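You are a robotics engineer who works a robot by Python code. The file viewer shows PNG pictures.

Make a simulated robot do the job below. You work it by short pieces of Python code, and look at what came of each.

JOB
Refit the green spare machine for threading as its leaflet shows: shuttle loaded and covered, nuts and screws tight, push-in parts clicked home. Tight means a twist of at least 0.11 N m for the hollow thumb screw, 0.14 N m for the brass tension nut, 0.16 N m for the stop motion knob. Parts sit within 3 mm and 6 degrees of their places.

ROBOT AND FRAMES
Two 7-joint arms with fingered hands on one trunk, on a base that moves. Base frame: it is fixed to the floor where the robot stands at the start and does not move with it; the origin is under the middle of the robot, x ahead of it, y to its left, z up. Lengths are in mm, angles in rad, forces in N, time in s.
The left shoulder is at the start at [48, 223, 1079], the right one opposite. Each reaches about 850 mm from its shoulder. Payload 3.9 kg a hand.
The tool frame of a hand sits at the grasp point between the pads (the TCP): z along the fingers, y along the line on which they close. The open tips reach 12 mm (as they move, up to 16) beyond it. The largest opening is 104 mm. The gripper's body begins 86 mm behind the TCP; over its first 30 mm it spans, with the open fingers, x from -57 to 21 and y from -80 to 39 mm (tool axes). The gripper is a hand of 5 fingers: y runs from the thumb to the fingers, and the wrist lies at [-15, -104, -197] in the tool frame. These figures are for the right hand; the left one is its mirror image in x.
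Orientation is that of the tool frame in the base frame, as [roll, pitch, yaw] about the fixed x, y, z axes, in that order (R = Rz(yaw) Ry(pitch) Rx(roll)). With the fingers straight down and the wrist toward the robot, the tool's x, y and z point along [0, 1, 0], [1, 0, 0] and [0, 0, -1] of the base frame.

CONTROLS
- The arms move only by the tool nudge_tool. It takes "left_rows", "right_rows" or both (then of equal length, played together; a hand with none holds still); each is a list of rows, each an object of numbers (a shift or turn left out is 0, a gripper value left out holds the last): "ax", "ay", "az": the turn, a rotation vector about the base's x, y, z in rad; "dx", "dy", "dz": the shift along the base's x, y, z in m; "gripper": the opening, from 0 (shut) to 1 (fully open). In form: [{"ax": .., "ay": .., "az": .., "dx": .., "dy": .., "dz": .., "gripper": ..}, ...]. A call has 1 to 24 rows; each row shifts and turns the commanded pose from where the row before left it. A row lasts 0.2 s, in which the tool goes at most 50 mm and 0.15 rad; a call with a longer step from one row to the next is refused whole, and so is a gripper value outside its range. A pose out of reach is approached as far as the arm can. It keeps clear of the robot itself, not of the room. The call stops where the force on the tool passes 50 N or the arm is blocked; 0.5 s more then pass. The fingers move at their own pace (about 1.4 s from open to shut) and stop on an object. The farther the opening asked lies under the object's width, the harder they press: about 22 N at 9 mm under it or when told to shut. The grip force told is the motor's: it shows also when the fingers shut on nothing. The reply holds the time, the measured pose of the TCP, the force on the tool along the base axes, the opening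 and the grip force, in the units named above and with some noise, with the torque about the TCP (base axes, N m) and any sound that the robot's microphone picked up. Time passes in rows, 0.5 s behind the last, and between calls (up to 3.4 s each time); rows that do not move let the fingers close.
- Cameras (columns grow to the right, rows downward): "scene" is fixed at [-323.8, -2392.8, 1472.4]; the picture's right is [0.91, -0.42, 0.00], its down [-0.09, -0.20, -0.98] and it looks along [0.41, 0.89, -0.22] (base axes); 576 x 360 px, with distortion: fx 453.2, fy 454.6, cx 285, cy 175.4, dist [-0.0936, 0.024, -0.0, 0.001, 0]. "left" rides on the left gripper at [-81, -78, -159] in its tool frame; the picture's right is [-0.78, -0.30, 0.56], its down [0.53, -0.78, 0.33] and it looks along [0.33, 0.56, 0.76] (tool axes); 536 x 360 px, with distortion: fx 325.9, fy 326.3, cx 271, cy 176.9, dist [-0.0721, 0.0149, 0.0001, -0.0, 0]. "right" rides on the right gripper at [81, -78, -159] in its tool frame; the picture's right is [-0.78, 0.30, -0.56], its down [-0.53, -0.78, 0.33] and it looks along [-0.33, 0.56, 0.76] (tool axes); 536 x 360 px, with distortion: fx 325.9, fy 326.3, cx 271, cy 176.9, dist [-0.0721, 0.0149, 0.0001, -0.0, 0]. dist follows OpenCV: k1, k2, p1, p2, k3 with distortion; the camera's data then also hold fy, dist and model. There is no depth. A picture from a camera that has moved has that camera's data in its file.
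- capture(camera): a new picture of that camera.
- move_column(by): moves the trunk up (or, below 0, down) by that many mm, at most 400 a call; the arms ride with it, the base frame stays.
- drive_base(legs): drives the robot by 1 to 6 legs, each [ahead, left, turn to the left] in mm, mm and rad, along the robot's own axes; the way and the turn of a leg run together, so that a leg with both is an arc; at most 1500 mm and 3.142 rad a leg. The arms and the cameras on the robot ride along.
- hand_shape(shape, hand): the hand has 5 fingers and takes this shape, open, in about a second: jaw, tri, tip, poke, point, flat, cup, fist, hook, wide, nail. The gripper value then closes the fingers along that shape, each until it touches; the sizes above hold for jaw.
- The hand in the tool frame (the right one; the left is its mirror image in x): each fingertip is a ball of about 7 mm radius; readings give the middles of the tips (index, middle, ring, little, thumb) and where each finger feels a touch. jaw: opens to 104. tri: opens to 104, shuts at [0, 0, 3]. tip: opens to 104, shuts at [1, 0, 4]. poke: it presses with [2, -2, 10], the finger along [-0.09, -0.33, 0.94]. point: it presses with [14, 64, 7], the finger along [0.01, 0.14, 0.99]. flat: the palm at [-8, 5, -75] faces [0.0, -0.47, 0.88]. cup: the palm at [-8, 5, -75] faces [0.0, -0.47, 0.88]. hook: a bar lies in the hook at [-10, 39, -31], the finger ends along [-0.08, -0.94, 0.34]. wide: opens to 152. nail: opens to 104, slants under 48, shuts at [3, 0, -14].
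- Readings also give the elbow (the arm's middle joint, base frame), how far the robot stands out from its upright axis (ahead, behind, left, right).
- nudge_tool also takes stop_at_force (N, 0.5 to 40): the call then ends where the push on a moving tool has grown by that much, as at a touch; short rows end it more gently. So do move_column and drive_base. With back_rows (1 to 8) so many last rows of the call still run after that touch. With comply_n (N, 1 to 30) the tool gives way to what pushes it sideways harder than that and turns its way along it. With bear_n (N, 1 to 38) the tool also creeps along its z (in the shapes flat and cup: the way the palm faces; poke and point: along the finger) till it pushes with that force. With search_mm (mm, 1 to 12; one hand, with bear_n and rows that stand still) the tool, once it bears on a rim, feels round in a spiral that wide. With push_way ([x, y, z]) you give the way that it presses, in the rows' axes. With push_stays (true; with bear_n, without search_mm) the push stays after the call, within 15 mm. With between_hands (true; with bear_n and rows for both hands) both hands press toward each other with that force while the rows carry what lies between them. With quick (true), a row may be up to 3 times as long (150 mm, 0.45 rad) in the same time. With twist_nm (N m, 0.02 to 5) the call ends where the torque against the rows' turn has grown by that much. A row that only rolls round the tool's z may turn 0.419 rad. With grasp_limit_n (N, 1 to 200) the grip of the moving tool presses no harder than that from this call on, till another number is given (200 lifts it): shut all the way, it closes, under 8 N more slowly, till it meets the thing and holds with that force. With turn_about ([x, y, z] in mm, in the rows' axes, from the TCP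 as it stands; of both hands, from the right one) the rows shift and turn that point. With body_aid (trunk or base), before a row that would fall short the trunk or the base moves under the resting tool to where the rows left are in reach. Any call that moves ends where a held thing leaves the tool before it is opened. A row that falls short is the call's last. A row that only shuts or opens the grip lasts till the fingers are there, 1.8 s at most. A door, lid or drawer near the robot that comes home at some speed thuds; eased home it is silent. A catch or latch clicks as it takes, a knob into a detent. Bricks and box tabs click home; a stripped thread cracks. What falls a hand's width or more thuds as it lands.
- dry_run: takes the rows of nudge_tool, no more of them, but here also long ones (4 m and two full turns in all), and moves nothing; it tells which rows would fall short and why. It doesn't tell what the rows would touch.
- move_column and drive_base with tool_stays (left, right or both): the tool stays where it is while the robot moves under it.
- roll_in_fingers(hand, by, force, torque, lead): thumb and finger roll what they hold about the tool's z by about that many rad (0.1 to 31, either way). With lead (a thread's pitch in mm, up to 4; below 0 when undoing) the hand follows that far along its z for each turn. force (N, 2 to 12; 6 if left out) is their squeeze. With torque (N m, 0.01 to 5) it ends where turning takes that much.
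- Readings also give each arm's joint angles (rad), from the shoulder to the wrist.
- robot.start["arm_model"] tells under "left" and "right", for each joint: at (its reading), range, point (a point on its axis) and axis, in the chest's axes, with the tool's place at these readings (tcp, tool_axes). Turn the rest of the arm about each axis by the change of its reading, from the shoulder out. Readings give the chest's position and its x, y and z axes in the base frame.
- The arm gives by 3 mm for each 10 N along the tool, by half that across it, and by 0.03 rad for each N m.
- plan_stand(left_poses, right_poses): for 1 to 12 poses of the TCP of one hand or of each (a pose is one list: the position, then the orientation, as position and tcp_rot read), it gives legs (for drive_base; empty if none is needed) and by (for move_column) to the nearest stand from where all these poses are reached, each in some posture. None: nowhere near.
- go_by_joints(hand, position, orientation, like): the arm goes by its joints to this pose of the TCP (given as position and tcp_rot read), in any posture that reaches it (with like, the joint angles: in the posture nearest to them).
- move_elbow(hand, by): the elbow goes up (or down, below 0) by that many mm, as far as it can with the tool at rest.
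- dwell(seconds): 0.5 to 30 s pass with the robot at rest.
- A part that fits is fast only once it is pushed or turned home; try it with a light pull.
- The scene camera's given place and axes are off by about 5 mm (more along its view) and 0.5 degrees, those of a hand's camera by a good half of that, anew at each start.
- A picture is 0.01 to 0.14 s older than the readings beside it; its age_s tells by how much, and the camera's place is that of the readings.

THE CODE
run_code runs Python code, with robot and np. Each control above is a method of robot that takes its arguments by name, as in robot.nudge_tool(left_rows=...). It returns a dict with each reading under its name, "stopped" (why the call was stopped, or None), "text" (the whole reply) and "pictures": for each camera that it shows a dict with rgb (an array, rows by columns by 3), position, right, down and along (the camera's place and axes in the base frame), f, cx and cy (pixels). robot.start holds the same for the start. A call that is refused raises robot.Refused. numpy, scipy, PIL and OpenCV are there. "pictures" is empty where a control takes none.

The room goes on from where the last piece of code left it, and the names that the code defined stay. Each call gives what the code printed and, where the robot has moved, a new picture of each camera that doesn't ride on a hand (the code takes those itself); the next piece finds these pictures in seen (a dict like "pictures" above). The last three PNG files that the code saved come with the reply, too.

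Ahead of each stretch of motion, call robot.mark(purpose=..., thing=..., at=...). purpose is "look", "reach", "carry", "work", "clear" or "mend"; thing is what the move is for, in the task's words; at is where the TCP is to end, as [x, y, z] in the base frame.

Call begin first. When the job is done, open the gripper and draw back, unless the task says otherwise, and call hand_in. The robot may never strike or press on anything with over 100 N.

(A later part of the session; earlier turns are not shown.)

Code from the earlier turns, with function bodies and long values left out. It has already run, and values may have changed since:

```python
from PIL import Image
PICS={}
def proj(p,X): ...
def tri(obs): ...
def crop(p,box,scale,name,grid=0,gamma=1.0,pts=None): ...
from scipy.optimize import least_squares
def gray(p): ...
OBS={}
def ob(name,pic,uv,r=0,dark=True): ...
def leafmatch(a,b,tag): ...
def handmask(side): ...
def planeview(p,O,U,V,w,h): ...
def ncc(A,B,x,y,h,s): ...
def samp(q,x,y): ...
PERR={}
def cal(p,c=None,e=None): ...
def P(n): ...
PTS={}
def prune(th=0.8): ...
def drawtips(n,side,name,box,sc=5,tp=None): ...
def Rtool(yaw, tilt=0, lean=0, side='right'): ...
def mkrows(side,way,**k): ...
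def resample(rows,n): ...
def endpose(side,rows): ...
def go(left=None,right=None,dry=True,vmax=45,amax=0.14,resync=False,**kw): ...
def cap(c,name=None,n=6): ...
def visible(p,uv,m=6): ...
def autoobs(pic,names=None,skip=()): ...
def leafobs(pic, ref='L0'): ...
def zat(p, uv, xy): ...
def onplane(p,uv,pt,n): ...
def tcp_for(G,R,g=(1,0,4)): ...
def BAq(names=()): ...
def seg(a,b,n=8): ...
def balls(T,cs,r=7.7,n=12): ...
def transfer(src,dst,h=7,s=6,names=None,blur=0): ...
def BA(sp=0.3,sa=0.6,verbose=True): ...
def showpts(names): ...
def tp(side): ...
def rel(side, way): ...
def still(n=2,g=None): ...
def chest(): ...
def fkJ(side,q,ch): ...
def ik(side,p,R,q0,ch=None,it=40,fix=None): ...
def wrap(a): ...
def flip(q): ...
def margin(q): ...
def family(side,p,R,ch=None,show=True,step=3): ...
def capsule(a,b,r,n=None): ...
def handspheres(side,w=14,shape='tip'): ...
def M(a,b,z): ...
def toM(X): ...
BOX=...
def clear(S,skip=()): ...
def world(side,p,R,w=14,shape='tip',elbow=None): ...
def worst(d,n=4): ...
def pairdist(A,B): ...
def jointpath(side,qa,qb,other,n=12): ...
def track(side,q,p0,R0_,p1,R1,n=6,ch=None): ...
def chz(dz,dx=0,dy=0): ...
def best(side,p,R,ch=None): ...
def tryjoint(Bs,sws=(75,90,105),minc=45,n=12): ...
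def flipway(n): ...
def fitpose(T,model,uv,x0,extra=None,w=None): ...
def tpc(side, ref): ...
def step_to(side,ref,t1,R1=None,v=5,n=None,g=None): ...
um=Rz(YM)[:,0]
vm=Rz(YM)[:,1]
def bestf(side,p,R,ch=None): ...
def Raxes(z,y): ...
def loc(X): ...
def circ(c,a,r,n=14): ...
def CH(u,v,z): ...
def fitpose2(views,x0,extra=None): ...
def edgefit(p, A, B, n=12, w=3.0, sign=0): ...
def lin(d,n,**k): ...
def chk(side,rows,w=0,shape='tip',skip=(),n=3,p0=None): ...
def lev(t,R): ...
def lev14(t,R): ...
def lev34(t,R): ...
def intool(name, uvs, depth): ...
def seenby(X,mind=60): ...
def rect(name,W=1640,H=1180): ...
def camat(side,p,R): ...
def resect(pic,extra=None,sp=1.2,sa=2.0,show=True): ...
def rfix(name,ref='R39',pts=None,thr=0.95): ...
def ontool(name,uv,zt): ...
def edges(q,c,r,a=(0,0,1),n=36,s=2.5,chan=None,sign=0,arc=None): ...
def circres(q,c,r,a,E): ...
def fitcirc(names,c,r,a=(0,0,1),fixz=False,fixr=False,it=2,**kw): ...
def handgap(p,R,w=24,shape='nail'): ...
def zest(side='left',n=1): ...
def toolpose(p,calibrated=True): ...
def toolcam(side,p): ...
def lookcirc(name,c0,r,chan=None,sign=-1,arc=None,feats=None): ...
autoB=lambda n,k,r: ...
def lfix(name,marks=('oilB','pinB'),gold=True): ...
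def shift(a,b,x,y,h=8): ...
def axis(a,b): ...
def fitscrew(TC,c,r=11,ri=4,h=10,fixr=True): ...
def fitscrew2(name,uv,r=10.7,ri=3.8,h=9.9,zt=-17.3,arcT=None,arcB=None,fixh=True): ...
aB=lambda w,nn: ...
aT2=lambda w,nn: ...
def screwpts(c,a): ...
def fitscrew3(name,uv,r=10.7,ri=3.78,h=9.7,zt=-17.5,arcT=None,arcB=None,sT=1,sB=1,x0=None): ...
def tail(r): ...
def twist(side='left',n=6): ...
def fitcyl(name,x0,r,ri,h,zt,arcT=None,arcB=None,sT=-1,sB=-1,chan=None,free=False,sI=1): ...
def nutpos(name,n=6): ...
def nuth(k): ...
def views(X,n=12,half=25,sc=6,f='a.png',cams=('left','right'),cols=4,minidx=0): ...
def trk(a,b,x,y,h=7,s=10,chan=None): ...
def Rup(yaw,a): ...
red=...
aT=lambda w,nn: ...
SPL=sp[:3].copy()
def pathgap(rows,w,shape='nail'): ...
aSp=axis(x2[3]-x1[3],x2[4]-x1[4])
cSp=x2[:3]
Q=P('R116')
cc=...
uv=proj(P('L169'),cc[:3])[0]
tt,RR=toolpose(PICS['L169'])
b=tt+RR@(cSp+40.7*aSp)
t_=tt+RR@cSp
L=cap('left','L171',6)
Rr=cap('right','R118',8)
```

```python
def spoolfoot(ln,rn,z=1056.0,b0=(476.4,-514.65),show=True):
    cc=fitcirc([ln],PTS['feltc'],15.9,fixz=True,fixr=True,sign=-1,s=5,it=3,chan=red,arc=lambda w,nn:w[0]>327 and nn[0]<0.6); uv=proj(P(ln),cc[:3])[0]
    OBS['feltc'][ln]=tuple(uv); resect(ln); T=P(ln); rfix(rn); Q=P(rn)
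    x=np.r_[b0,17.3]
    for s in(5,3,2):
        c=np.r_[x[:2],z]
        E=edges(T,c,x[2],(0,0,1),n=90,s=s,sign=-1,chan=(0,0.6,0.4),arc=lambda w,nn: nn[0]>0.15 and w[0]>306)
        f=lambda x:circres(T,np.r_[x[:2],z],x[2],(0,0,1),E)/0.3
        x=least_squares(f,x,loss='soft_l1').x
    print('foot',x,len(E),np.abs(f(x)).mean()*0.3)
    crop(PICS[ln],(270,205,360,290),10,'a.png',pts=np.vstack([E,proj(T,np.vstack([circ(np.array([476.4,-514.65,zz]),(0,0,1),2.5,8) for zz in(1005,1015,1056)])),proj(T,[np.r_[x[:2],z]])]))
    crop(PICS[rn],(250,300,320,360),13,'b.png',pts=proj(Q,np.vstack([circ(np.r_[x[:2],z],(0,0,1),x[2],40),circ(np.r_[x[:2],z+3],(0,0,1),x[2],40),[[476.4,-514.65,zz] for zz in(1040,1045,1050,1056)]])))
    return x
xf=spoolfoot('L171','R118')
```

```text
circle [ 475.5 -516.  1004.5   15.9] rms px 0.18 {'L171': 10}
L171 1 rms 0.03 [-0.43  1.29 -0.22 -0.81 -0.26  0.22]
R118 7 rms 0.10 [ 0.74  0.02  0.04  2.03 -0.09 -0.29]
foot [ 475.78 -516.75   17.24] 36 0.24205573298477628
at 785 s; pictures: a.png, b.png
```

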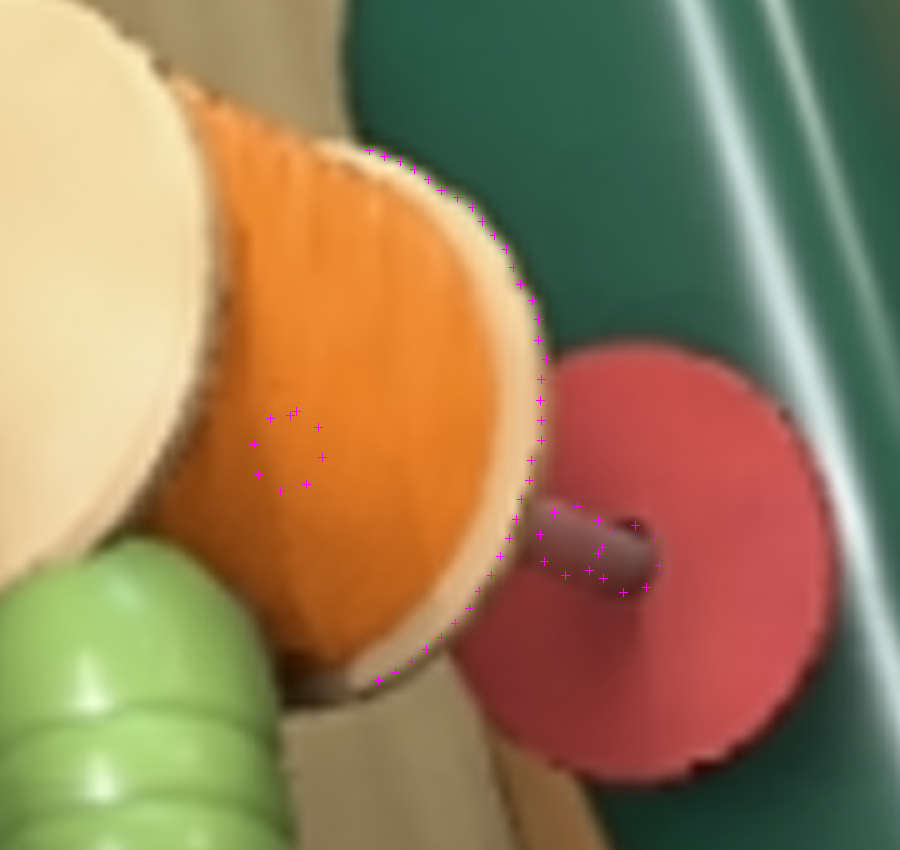

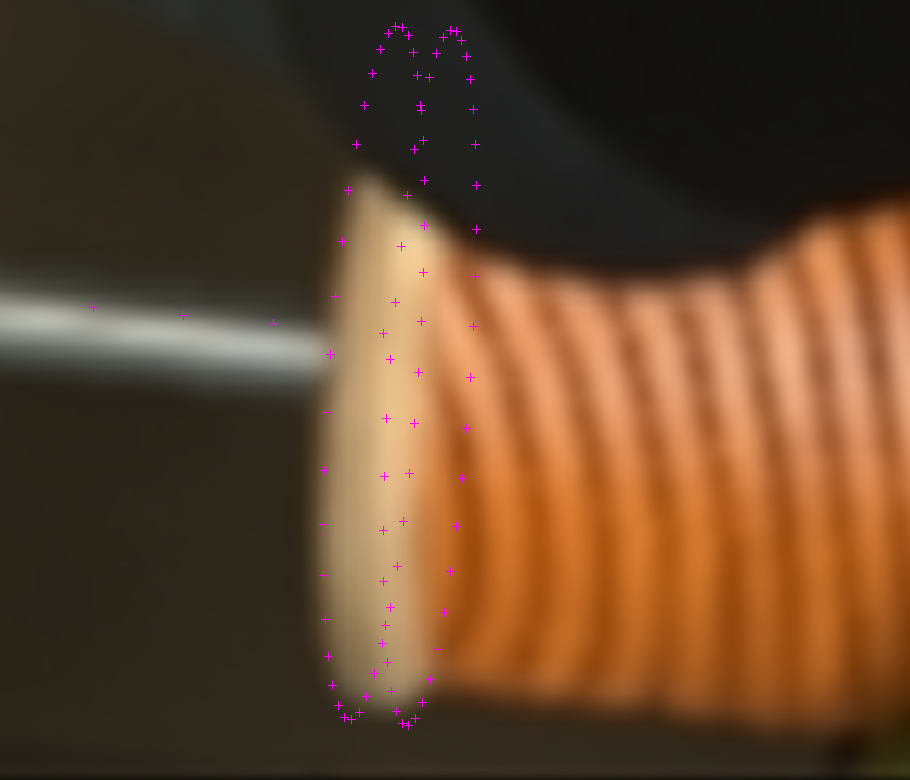

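```python
L=cap('left','L172',16); Rr=cap('right','R119',24)
crop(L,(280,210,350,285),14,'a.png',grid=10,gamma=0.7); crop(PICS['L166'],(280,210,350,285),14,'b.png',grid=10,gamma=0.7); crop(Rr,(225,305,345,360),10,'c.png',grid=10,gamma=0.6)
Q=P('R118'); print(Q['position'],Q['down'],Q['right'])
```

```text
[ 261.3  -632.   1089.46] [ 0.81 -0.59  0.01] [0.1  0.15 0.98]
at 785 s; pictures: a.png, b.png, c.png
```

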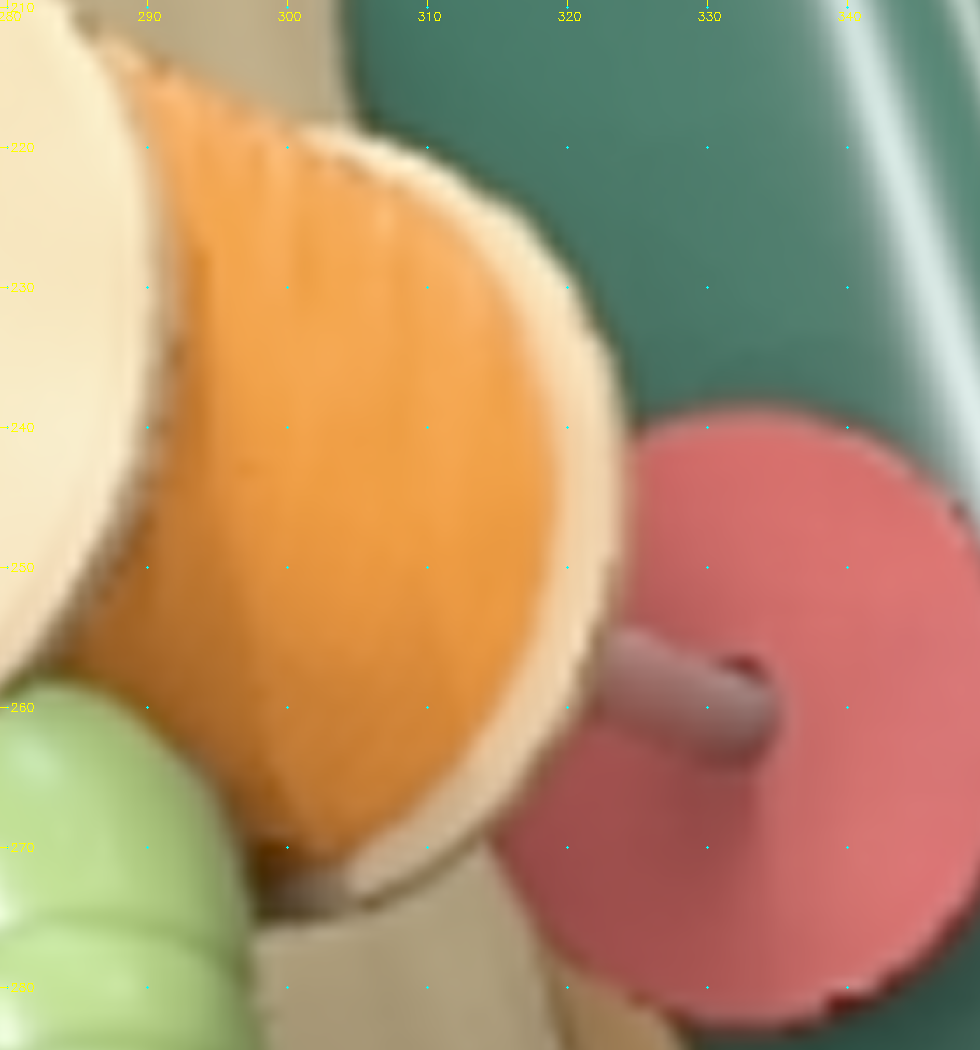

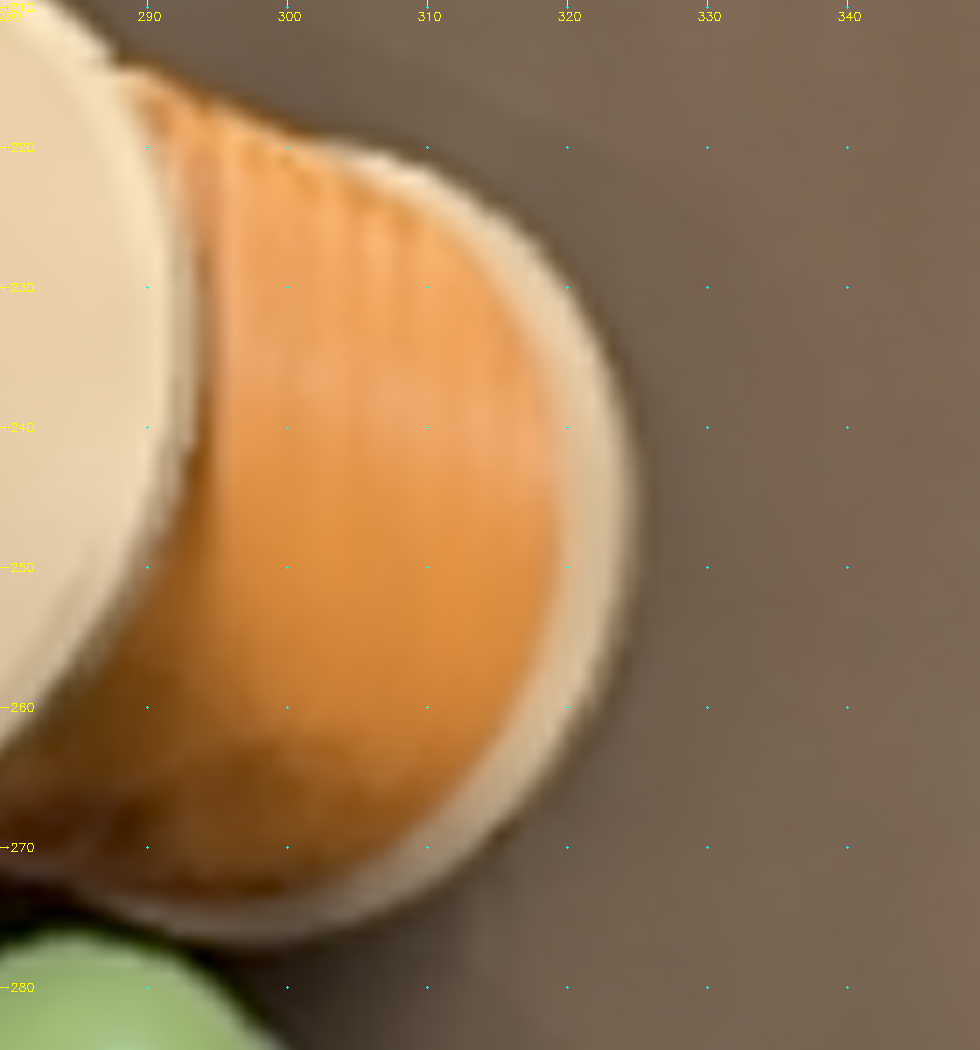

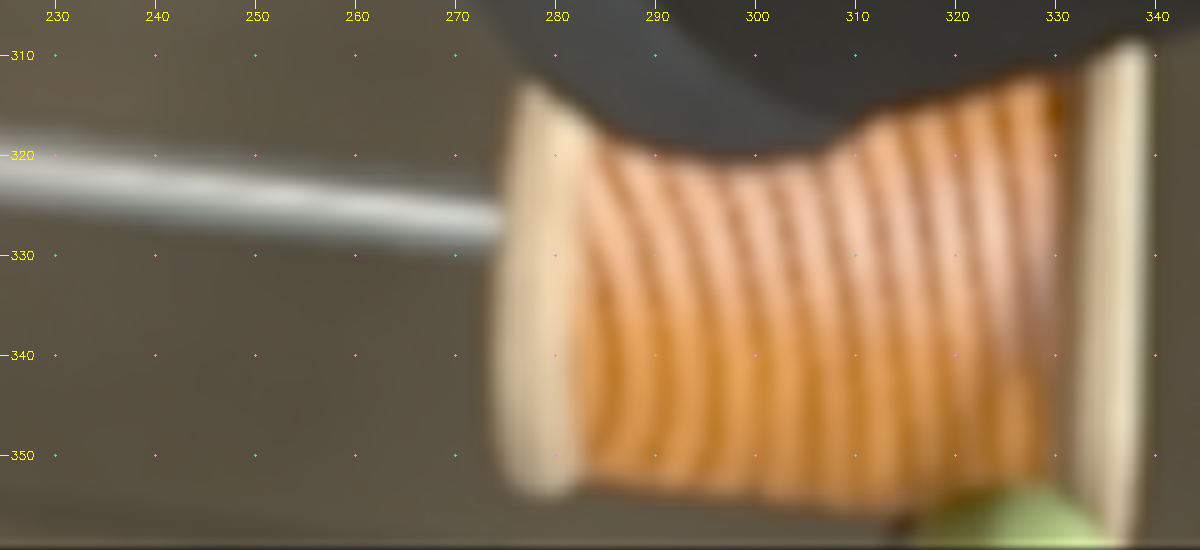

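```python
def footfit(T,z,b0,r=None):
    x=np.r_[b0,17.3]
    for s in(5,3,2):
        c=np.r_[x[:2],z]
        E=edges(T,c,x[2],(0,0,1),n=90,s=s,sign=-1,chan=(0,0.6,0.4),arc=lambda w,nn: nn[0]>0.15 and w[0]>306)
        f=lambda x:np.r_[circres(T,np.r_[x[:2],z],x[2],(0,0,1),E)/0.3,0 if r is None else (x[2]-r)/0.01]
        x=least_squares(f,x,loss='soft_l1').x
    return x
for k in('L166','L165','L86','L85'):
    c=fitcirc([k],SPL,3.05,fixz=True,sign=1,s=5,it=3)
    if k in('L166','L165'): print(k,[(footfit(P(k),771.0,c[:2],r)-np.r_[c[:2],0]).round(2) for r in(None,17.25)])
print([(footfit(P('L171'),1056.0,(476.4,-514.65),r)-np.r_[476.4,-514.65,0]).round(2) for r in(None,17.25)])
for k,z in(('L170',1056.3),('L169',1058.3)):
    cc=fitcirc([k],PTS['feltc'],15.9,fixz=True,fixr=True,sign=-1,s=5,it=3,chan=red,arc=lambda w,nn:w[0]>327 and nn[0]<0.6); OBS['feltc'][k]=tuple(proj(P(k),cc[:3])[0]); resect(k)
    print(k,(footfit(P(k),z,(476.4,-514.65),17.25)-np.r_[476.4,-514.65,0]).round(2))
```

```text
circle [ 392.11 -126.83  811.86    3.05] rms px 0.09 {'L166': 36}
L166 [array([ 1.82, -0.61, 17.36]), array([ 1.7 , -0.66, 17.25])]
circle [ 390.63 -125.3   811.86    3.03] rms px 0.08 {'L165': 36}
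L165 [array([ 1.42, -0.46, 17.24]), array([ 1.43, -0.45, 17.25])]
circle [ 390.64 -126.16  811.86    3.13] rms px 0.10 {'L86': 36}
circle [ 391.36 -126.04  811.86    3.11] rms px 0.11 {'L85': 36}
[array([-0.62, -2.1 , 17.24]), array([-0.61, -2.1 , 17.25])]
circle [ 474.94 -513.87 1004.5    15.9 ] rms px 0.14 {'L170': 11}
L170 1 rms 0.03 [-1.22 -0.23  0.26  0.2  -0.77  0.15]
L170 [-0.45 -0.92 17.25]
circle [ 476.35 -514.64 1004.5    15.9 ] rms px 0.20 {'L169': 13}
L169 1 rms 0.03 [-0.43  1.83 -0.29 -1.06 -0.24  0.27]
L169 [ 2.11 -0.49 17.25]
at 785 s; pictures: none, as the robot has not moved
```

```python
def footoff(ln,rn,z):
    cc=fitcirc([ln],PTS['feltc'],15.9,fixz=True,fixr=True,sign=-1,s=5,it=3,chan=red,arc=lambda w,nn:w[0]>327 and nn[0]<0.6); OBS['feltc'][ln]=tuple(proj(P(ln),cc[:3])[0]); resect(ln,show=False)
    x=footfit(P(ln),z,(476.4,-514.65),17.25)[:2]-[476.4,-514.65]-[0.6,-0.6]; print('foot offset',x); return x
def rgap(rn):
    im=PICS[rn]['rgb']; g=gray(PICS[rn]); pr=g[336:346,262:290].mean(0); u=262+np.argmax(np.gradient(pr)); gr=np.gradient(pr); k=np.argmax(gr); u=262+k+(gr[k-1]-gr[k+1])/(2*(gr[k-1]-2*gr[k]+gr[k+1]))
    y=(im[...,0]-im[...,2])[345:359,int(u)+11:int(u)+21].mean(1); gr=-np.gradient(y); k=np.argmax(gr[1:-1])+1; v=345+k+(gr[k-1]-gr[k+1])/(2*(gr[k-1]-2*gr[k]+gr[k+1]))
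    s,_=trk('R119',rn,206,320,12,4)
    return np.array([u,v])-s
g0=rgap('R119'); print(g0,rgap('R117'),rgap('R116'))
r=go(left=lin((0.4,0.5,1.8),1)+lin((0.8,1.0,0),1))
L=cap('left','L173',10); Rr=cap('right','R120',12); g1=rgap('R120'); print(g1, 'v offset mm',0.7+(g1[1]-g0[1]-0.097*(g1[0]-g0[0]))/1.5)
off=footoff('L173','R120',1056+(g1[0]-g0[0])/1.47)
```

```text
[274.26 352.92] [274.93 351.97] [278.39 353.52]
t 786.3 stopped: None
  left [476.0, -514.7, 1074.3] [3.141, -0.001, 0.174] F [0.2, 0.9, 0.8] T [-0.01, -0.02, -0.04] w 25.9 gf 6.7
   tips [-3.7, 19.1, -12.6] [-0.9, -22.7, -13.3] elbow [331.3, -137.8, 1261.2] q [1.571, -0.154, -1.52, 0.997, 1.717, -0.984, -0.293] err [-1.6 -0.3 -1.3]
   > left_touch: [[-1.7, 14.8, -13.6], -, -, -, [-2.0, -16.8, -14.6]]
[275.39 352.64] v offset mm 0.43780819635552387
circle [ 475.04 -513.85 1004.5    15.9 ] rms px 0.16 {'L173': 11}
foot offset [-1.12 -0.77]
at 786 s; pictures: scene
```

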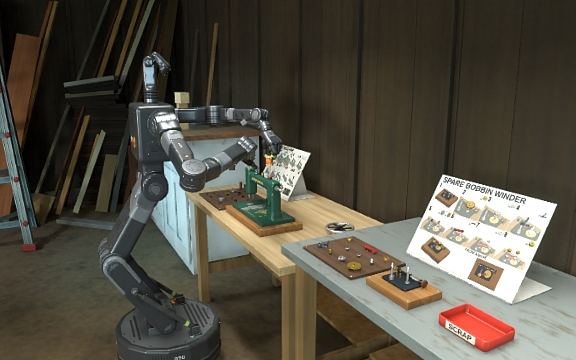

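```python
r=go(left=lin((1.1,0.9,0.6),1))
L=cap('left','L174',10); Rr=cap('right','R121',12); g1=rgap('R121'); vo=0.7+(g1[1]-g0[1]-0.097*(g1[0]-g0[0]))/1.5; print(g1,'v offset mm',vo)
off=footoff('L174','R121',1056+(g1[0]-g0[0])/1.47)
if np.hypot(*off)<0.6:
    r=go(left=lin((0,0,-12),6),stop_at_force=2.5)
    L=cap('left','L175',6); Rr=cap('right','R122',8)
crop(Rr,(230,290,350,360),8,'b.png',grid=10); crop(L,(225,190,365,300),7,'a.png',grid=10)
```

```text
t 786.7 stopped: None
  left [478.4, -513.6, 1074.4] [3.141, -0.001, 0.174] F [-0.6, 0.7, -0.9] T [-0.02, 0.02, 0.0] w 25.9 gf 7.6
   tips [-3.7, 19.1, -12.6] [-0.9, -22.7, -13.3] elbow [331.3, -137.8, 1261.2] q [1.571, -0.152, -1.518, 0.995, 1.719, -0.986, -0.297] err [-0.3 -0.1 -1.8]
   > left_touch: [[-1.7, 14.9, -13.1], -, -, -, [-2.0, -16.3, -14.6]]
[276.24 351.76] v offset mm -0.20311073839951754
circle [ 475.88 -514.99 1004.5    15.9 ] rms px 0.11 {'L174': 11}
foot offset [-0.44  0.07]
t 788.4 stopped: None
  left [477.9, -514.0, 1063.7] [3.141, -0.001, 0.174] F [-0.5, 0.3, 0.0] T [0.01, -0.01, 0.03] w 25.9 gf 7.4
   tips [-3.7, 19.1, -12.6] [-0.9, -22.7, -13.3] elbow [331.4, -137.7, 1252.4] q [1.55, -0.154, -1.525, 0.991, 1.705, -0.972, -0.302] err [-0.8 -0.5 -0.5]
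   > left_touch: [[-2.3, 14.0, -13.2], -, -, -, [-2.0, -16.8, -13.6]]
at 788 s; pictures: scene, b.png, a.png
```

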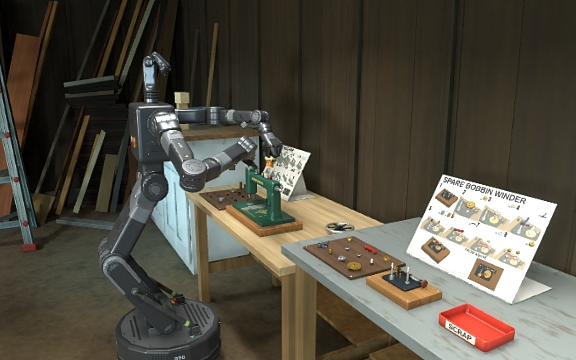

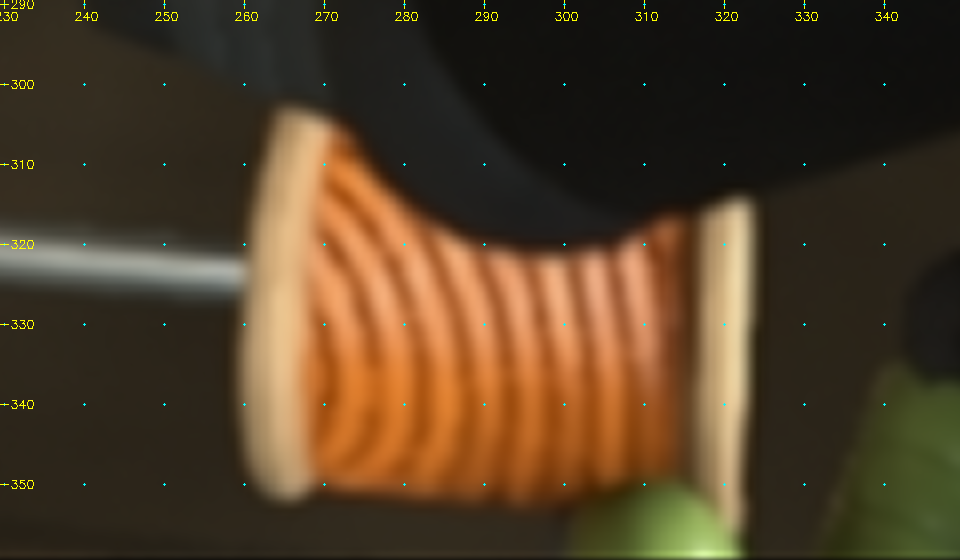

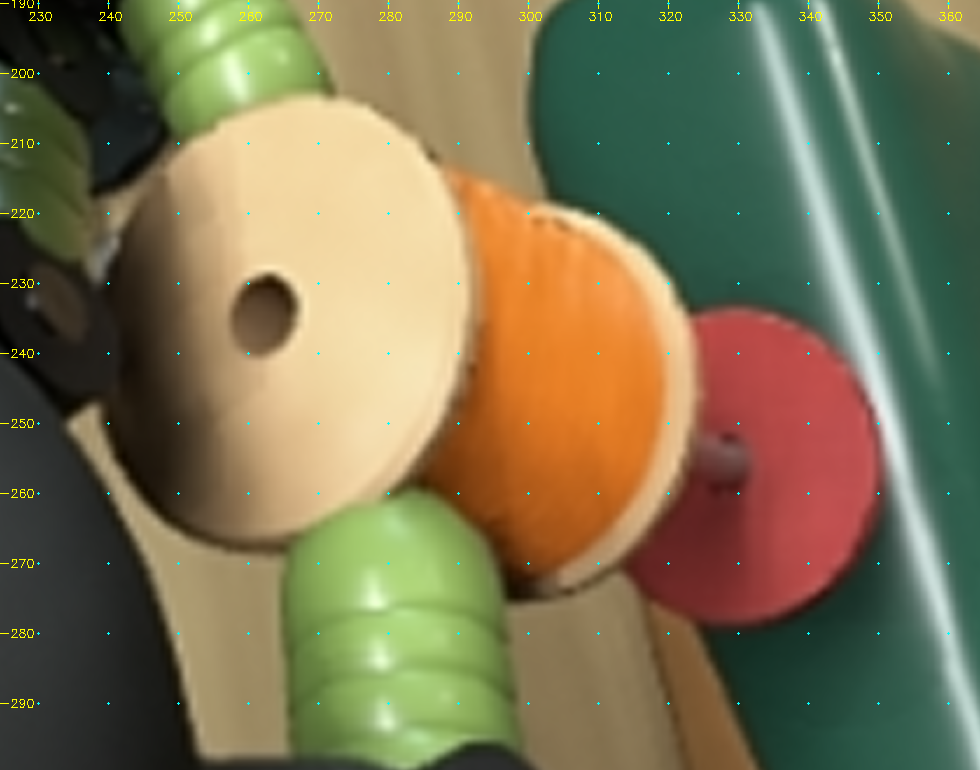

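```python
r=go(left=lin((0,0,-44),9),stop_at_force=3)
L=cap('left','L176',6); Rr=cap('right','R123',8)
crop(Rr,(170,270,310,360),7,'b.png',grid=10); crop(L,(0,0,536,360),2,'a.png')
```

```text
t 791.0 stopped: stopped in row 9 (left hand): the force on the tool changed by as much as was asked; the commanded pose now lies on the row's line, as far along as the tool got
  left [478.6, -513.1, 1023.1] [3.139, 0.001, 0.174] F [0.6, -1.7, 1.4] T [0.0, 0.02, 0.05] w 26.1 gf 7.1
   tips [-3.7, 19.1, -12.6] [-3.5, -23.4, -14.9] elbow [331.0, -139.0, 1232.0] q [1.473, -0.154, -1.546, 0.984, 1.662, -0.923, -0.323] err [0. 0. 0.]
   > left_touch: [[-1.6, 15.5, -11.8], -, -, -, [-2.9, -16.5, -14.3]]
   > stopped in row 9 (left hand): the force on the tool changed by as much as was asked; the commanded pose now lies on the row's line, as far along as the tool got
at 791 s; pictures: scene, b.png, a.png
```

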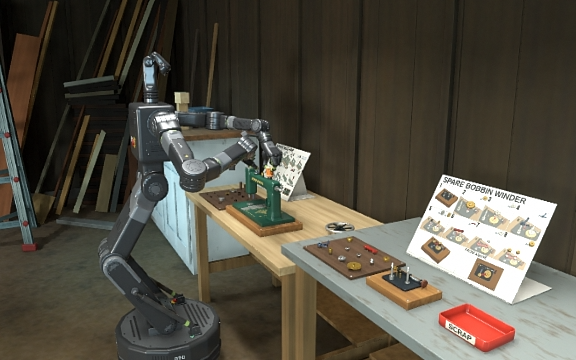

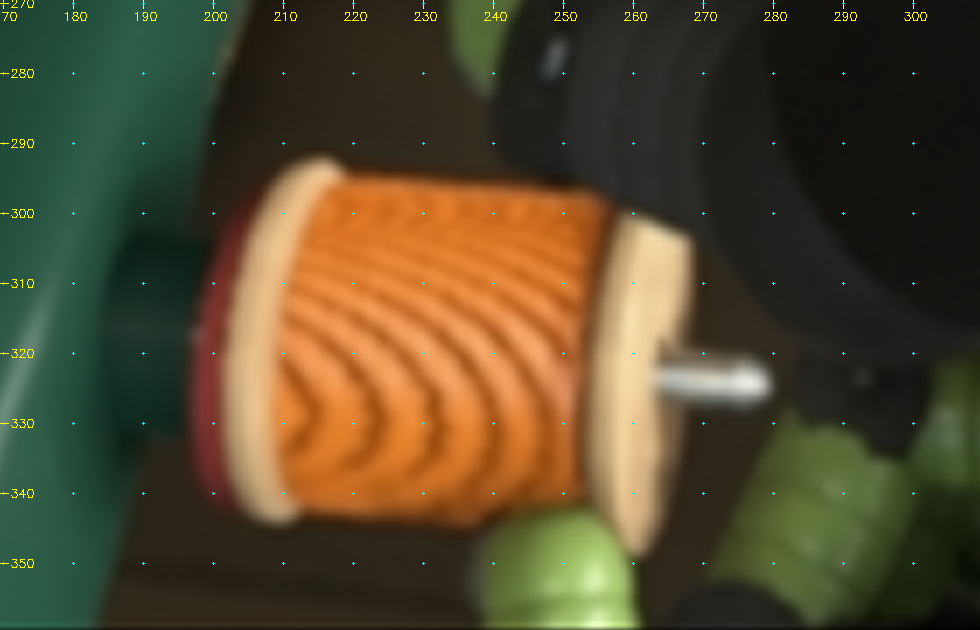

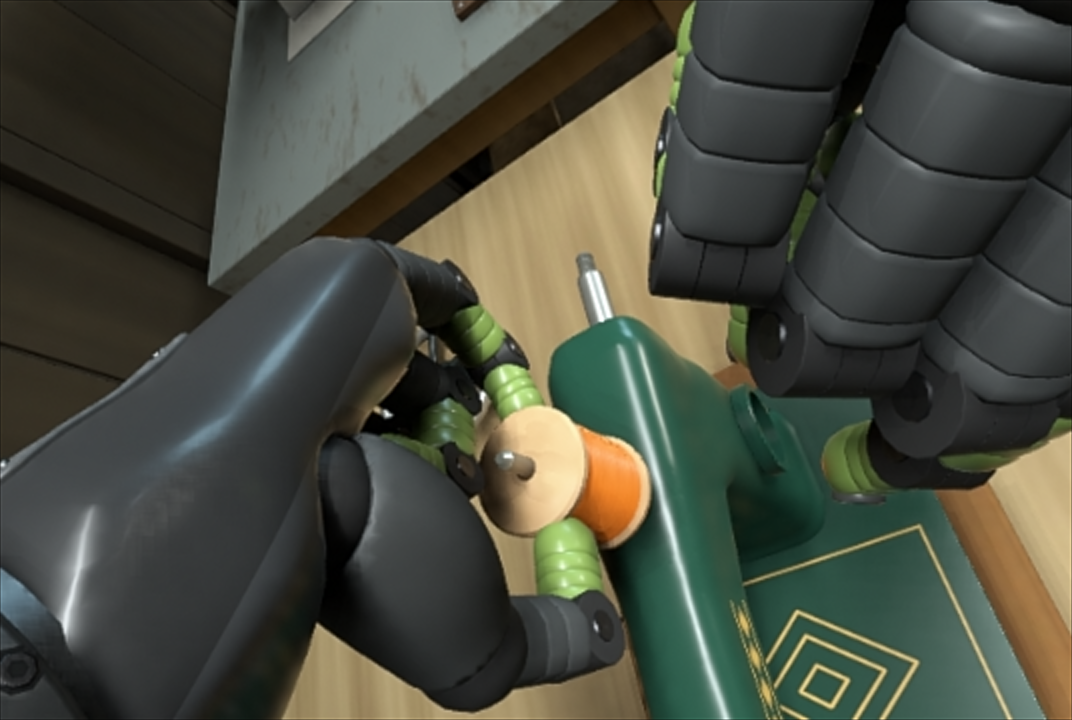

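```python
v1=views((440,-560,880),n=12,half=45,sc=3.4,f='a.png'); v2=views((484,-625,954),n=12,half=45,sc=3.4,f='b.png'); v3=views((700,-760,790),n=12,half=60,sc=2.6,f='c.png')
```

```text
[(259, 'L27'), (259, 'L84'), (270, 'L40'), (279, 'L78'), (282, 'L149'), (284, 'L25'), (288, 'L19'), (288, 'L158'), (311, 'L26'), (313, 'L131'), (319, 'L164'), (323, 'L104')]
[(271, 'L149'), (291, 'L158'), (295, 'L19'), (306, 'L29'), (314, 'L164'), (326, 'L175'), (343, 'L25'), (370, 'L26'), (371, 'L138'), (390, 'L42'), (394, 'L139'), (434, 'L116')]
[(561, 'L149'), (566, 'L40'), (576, 'L132'), (583, 'L29'), (585, 'L19'), (585, 'L104'), (611, 'L122'), (621, 'L25'), (630, 'L111'), (643, 'L90'), (647, 'L26'), (651, 'L53')]
at 791 s; pictures: a.png, b.png, c.png
```

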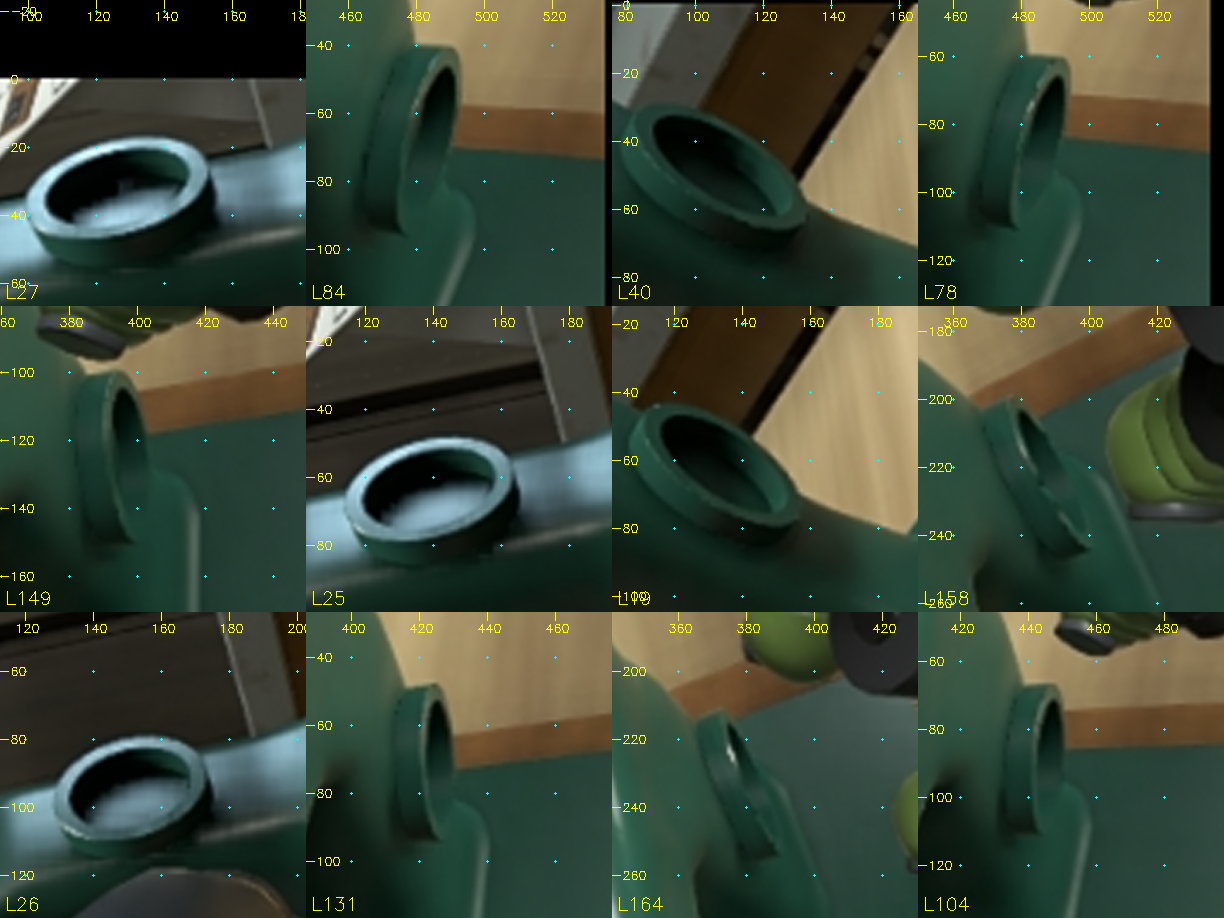

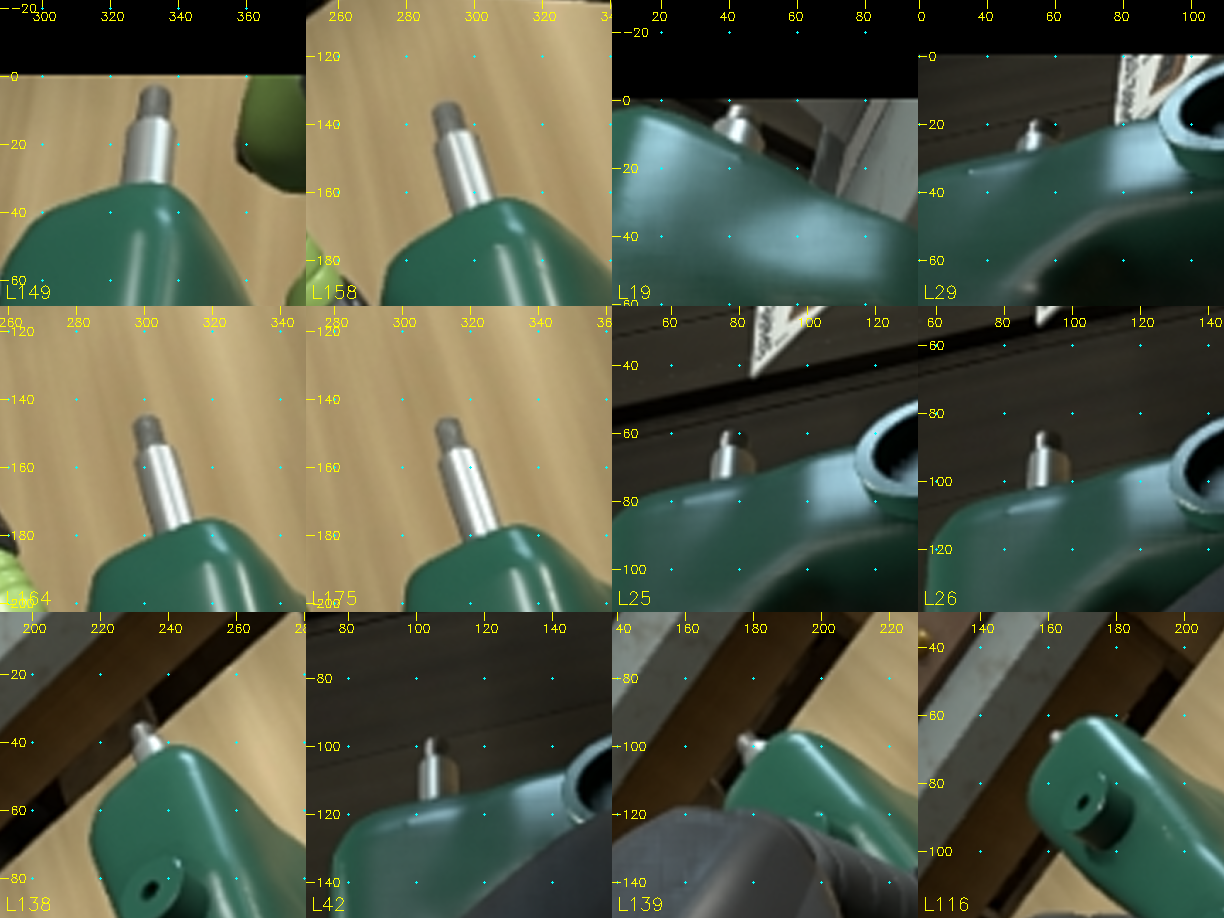

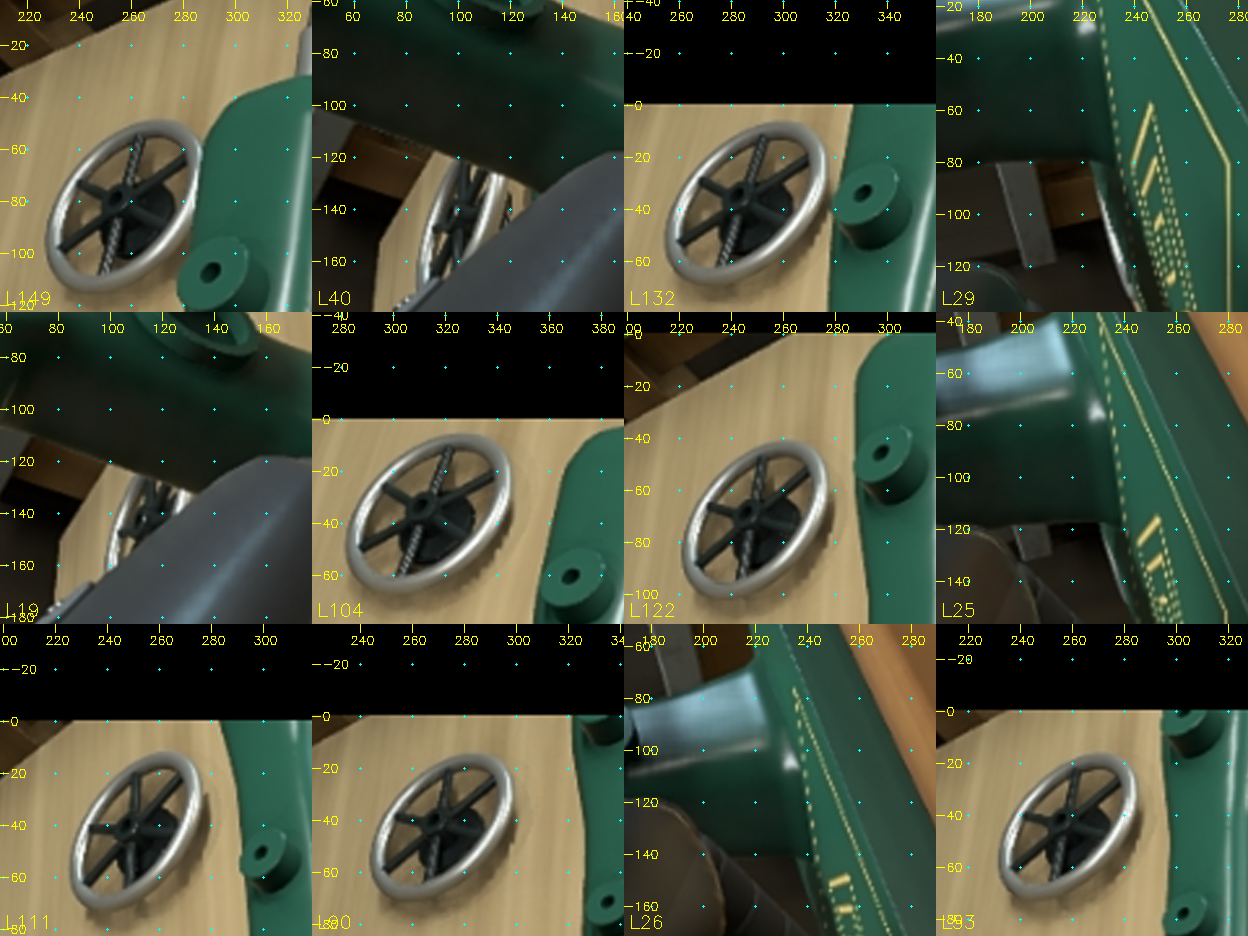

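```python
print(um,vm); print(BOX)
hub=tri([(P(k),uv) for k,uv in {'L149':(255.3,78),'L132':(263,36),'L104':(311,32),'L122':(246.5,68),'L111':(249.5,42),'L90':(268.7,42)}.items()]); print('hub',hub)
tip=tri([(P(k),uv) for k,uv in {'L149':(333.2,5),'L158':(291.8,135),'L164':(300.5,146.3),'L175':(312.7,147),'L25':(77.5,61.5),'L26':(57.3,87.3),'L42':(105.7,99.3)}.items()]); print('tip',tip)
ring=tri([(P(k),uv) for k,uv in {'L27':(126.5,32),'L25':(139,63),'L26':(151,92.5),'L19':(133.5,61.5),'L40':(107.5,47.5),'L84':(483.5,68),'L78':(485.5,86),'L149':(396.5,125)}.items()]); print('ring',ring)
```

```text
[1.   0.05 0.  ] [-0.05  1.    0.  ]
{'head': ((-27, -26, 893), (27, 28, 1008)), 'arm': ((-21, -300, 935), (21, 0, 986)), 'pillar': ((-30, -300, 812), (30, -235, 985)), 'bed': ((-85, -320, 790), (85, 57, 813)), 'wood': ((-107, -342, 765), (107, 78, 797)), 'stud': ((-4, -75, 985), (4, -67, 1023)), 'shaft': ((-9, -350, 945), (9, -295, 963))}
hub (array([ 703.  , -699.72,  822.28]), [11.46, 26.46, 6.31, 6.39, 9.33, 5.97])
tip (array([ 475.03, -627.4 ,  971.17]), [1.7, 2.18, 3.35, 3.44, 9.62, 24.02, 11.8])
ring (array([ 444.75, -556.57,  889.22]), [1.08, 0.97, 3.25, 1.32, 1.83, 0.41, 1.29, 0.51])
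at 791 s; pictures: none, as the robot has not moved
```

```python
def fromtile(k,X,xy,half,sc):
    u,v=proj(P(k),X)[0].round().astype(int); w=int(2*half*sc); x,y=xy[0]%w,xy[1]%w
    return (u-half+(x+0.5)/sc-0.5, v-half+(y+0.5)/sc-0.5)
H={k:fromtile(k,(700,-760,790),xy,60,2.6) for k,xy in {'L149':(119,197),'L132':(739,197),'L104':(423,503),'L122':(749,511),'L111':(129,829),'L90':(436,826),'L53':(1060,819)}.items()}
hub=tri([(P(k),uv) for k,uv in H.items()]); print('hub',hub)
S_={k:fromtile(k,(484,-625,954),xy,45,3.4) for k,xy in {'L149':(155,92),'L158':(447,108),'L164':(147,421),'L175':(448,424),'L25':(733,438),'L26':(1048,438),'L42':(437,745),'L29':(1040,127)}.items()}
tip=tri([(P(k),uv) for k,uv in S_.items()]); print('tip',tip)
rg=fitcirc(['L27','L25','L26','L19','L40'],ring[0],18,a=um,s=2.5,it=3)
rgo=fitcirc(['L27','L25','L26','L19','L40'],rg[:3],22.5,a=um,s=2,it=3)
hb=hub[0]
ims=[]
for k in('L149','L104','L122','L90'):
    u,v=proj(P(k),hb)[0].astype(int); ims.append(crop(PICS[k],(u-40,v-38,u+40,v+42),7,None,pts=proj(P(k),np.vstack([circ(hb-[0,0,6],(0,0,1),52,16),[hb]]))))
Image.fromarray(np.vstack([np.hstack(ims[:2]),np.hstack(ims[2:])])).save('a.png')
```

```text
hub (array([ 738.4 , -745.08,  777.42]), [0.76, 1.23, 1.18, 1.3, 1.17, 2.84, 2.7])
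tip (array([ 480.7 , -634.6 ,  961.63]), [1.7, 0.34, 1.16, 1.52, 1.36, 1.37, 0.74, 0.99])
circle [ 442.6  -553.39  887.74   19.45] rms px 0.90 {'L27': 36, 'L25': 33, 'L26': 33, 'L19': 34, 'L40': 22}
circle [ 444.63 -557.37  889.35   21.73] rms px 1.06 {'L27': 28, 'L25': 31, 'L26': 35, 'L19': 28, 'L40': 26}
at 791 s; pictures: a.png
```

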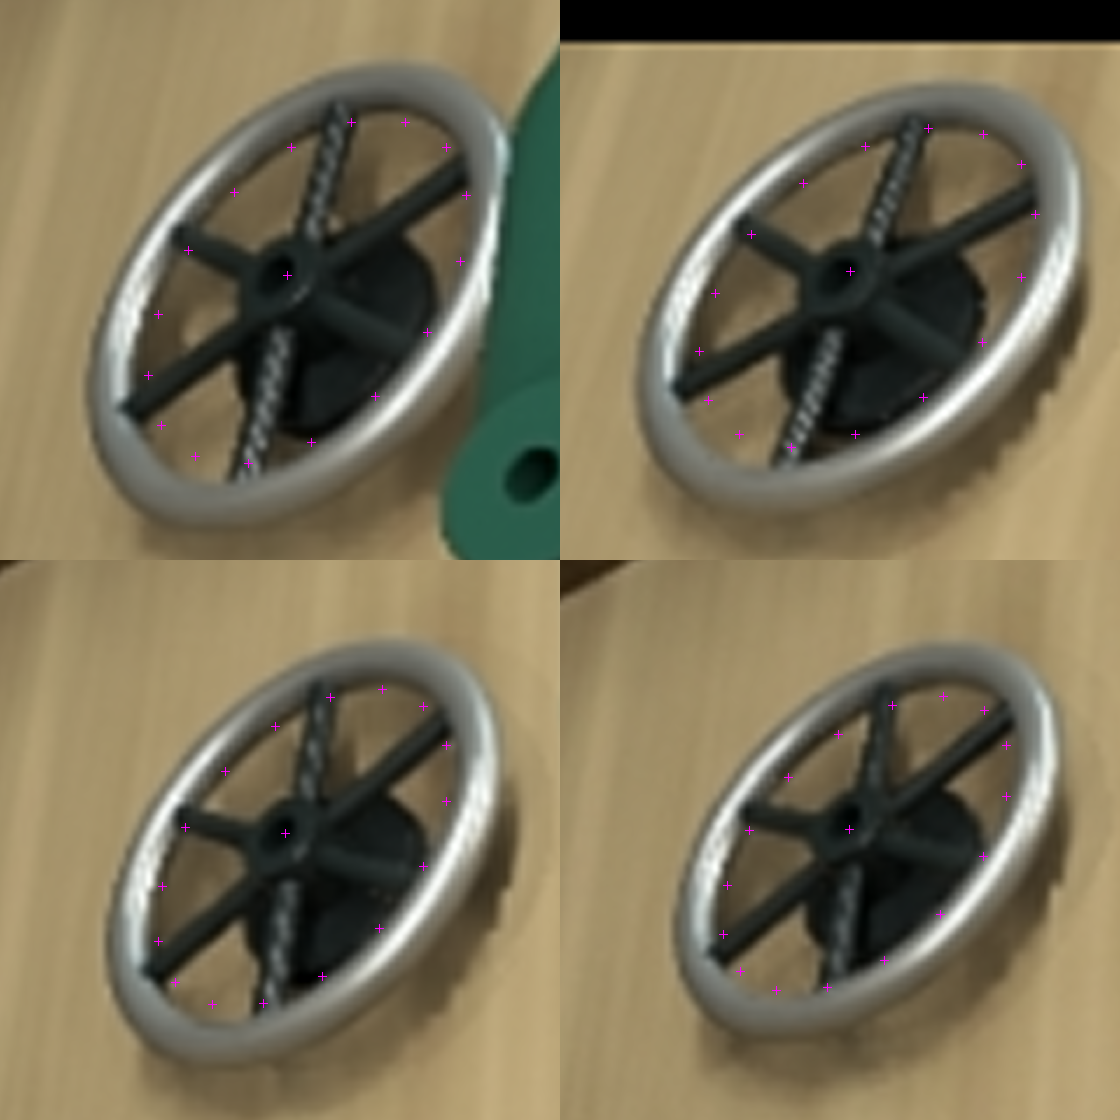

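```python
S=cap('scene','S5',24); crop(S,(315,212,365,244),20,'a.png',grid=5,gamma=0.8); crop(S,(150,100,400,290),4,'b.png')
print(PERR.get('S4'),[k for k in PERR if k.startswith('S')], proj(P('S5'),[tip[0],ring[0],[476.4,-514.6,1056],hb]))
```

```text
None ['S1'] [[281.47 190.25]
 [267.23 202.55]
 [269.67 164.38]
 [343.46 229.13]]
at 791 s; pictures: a.png, b.png
```

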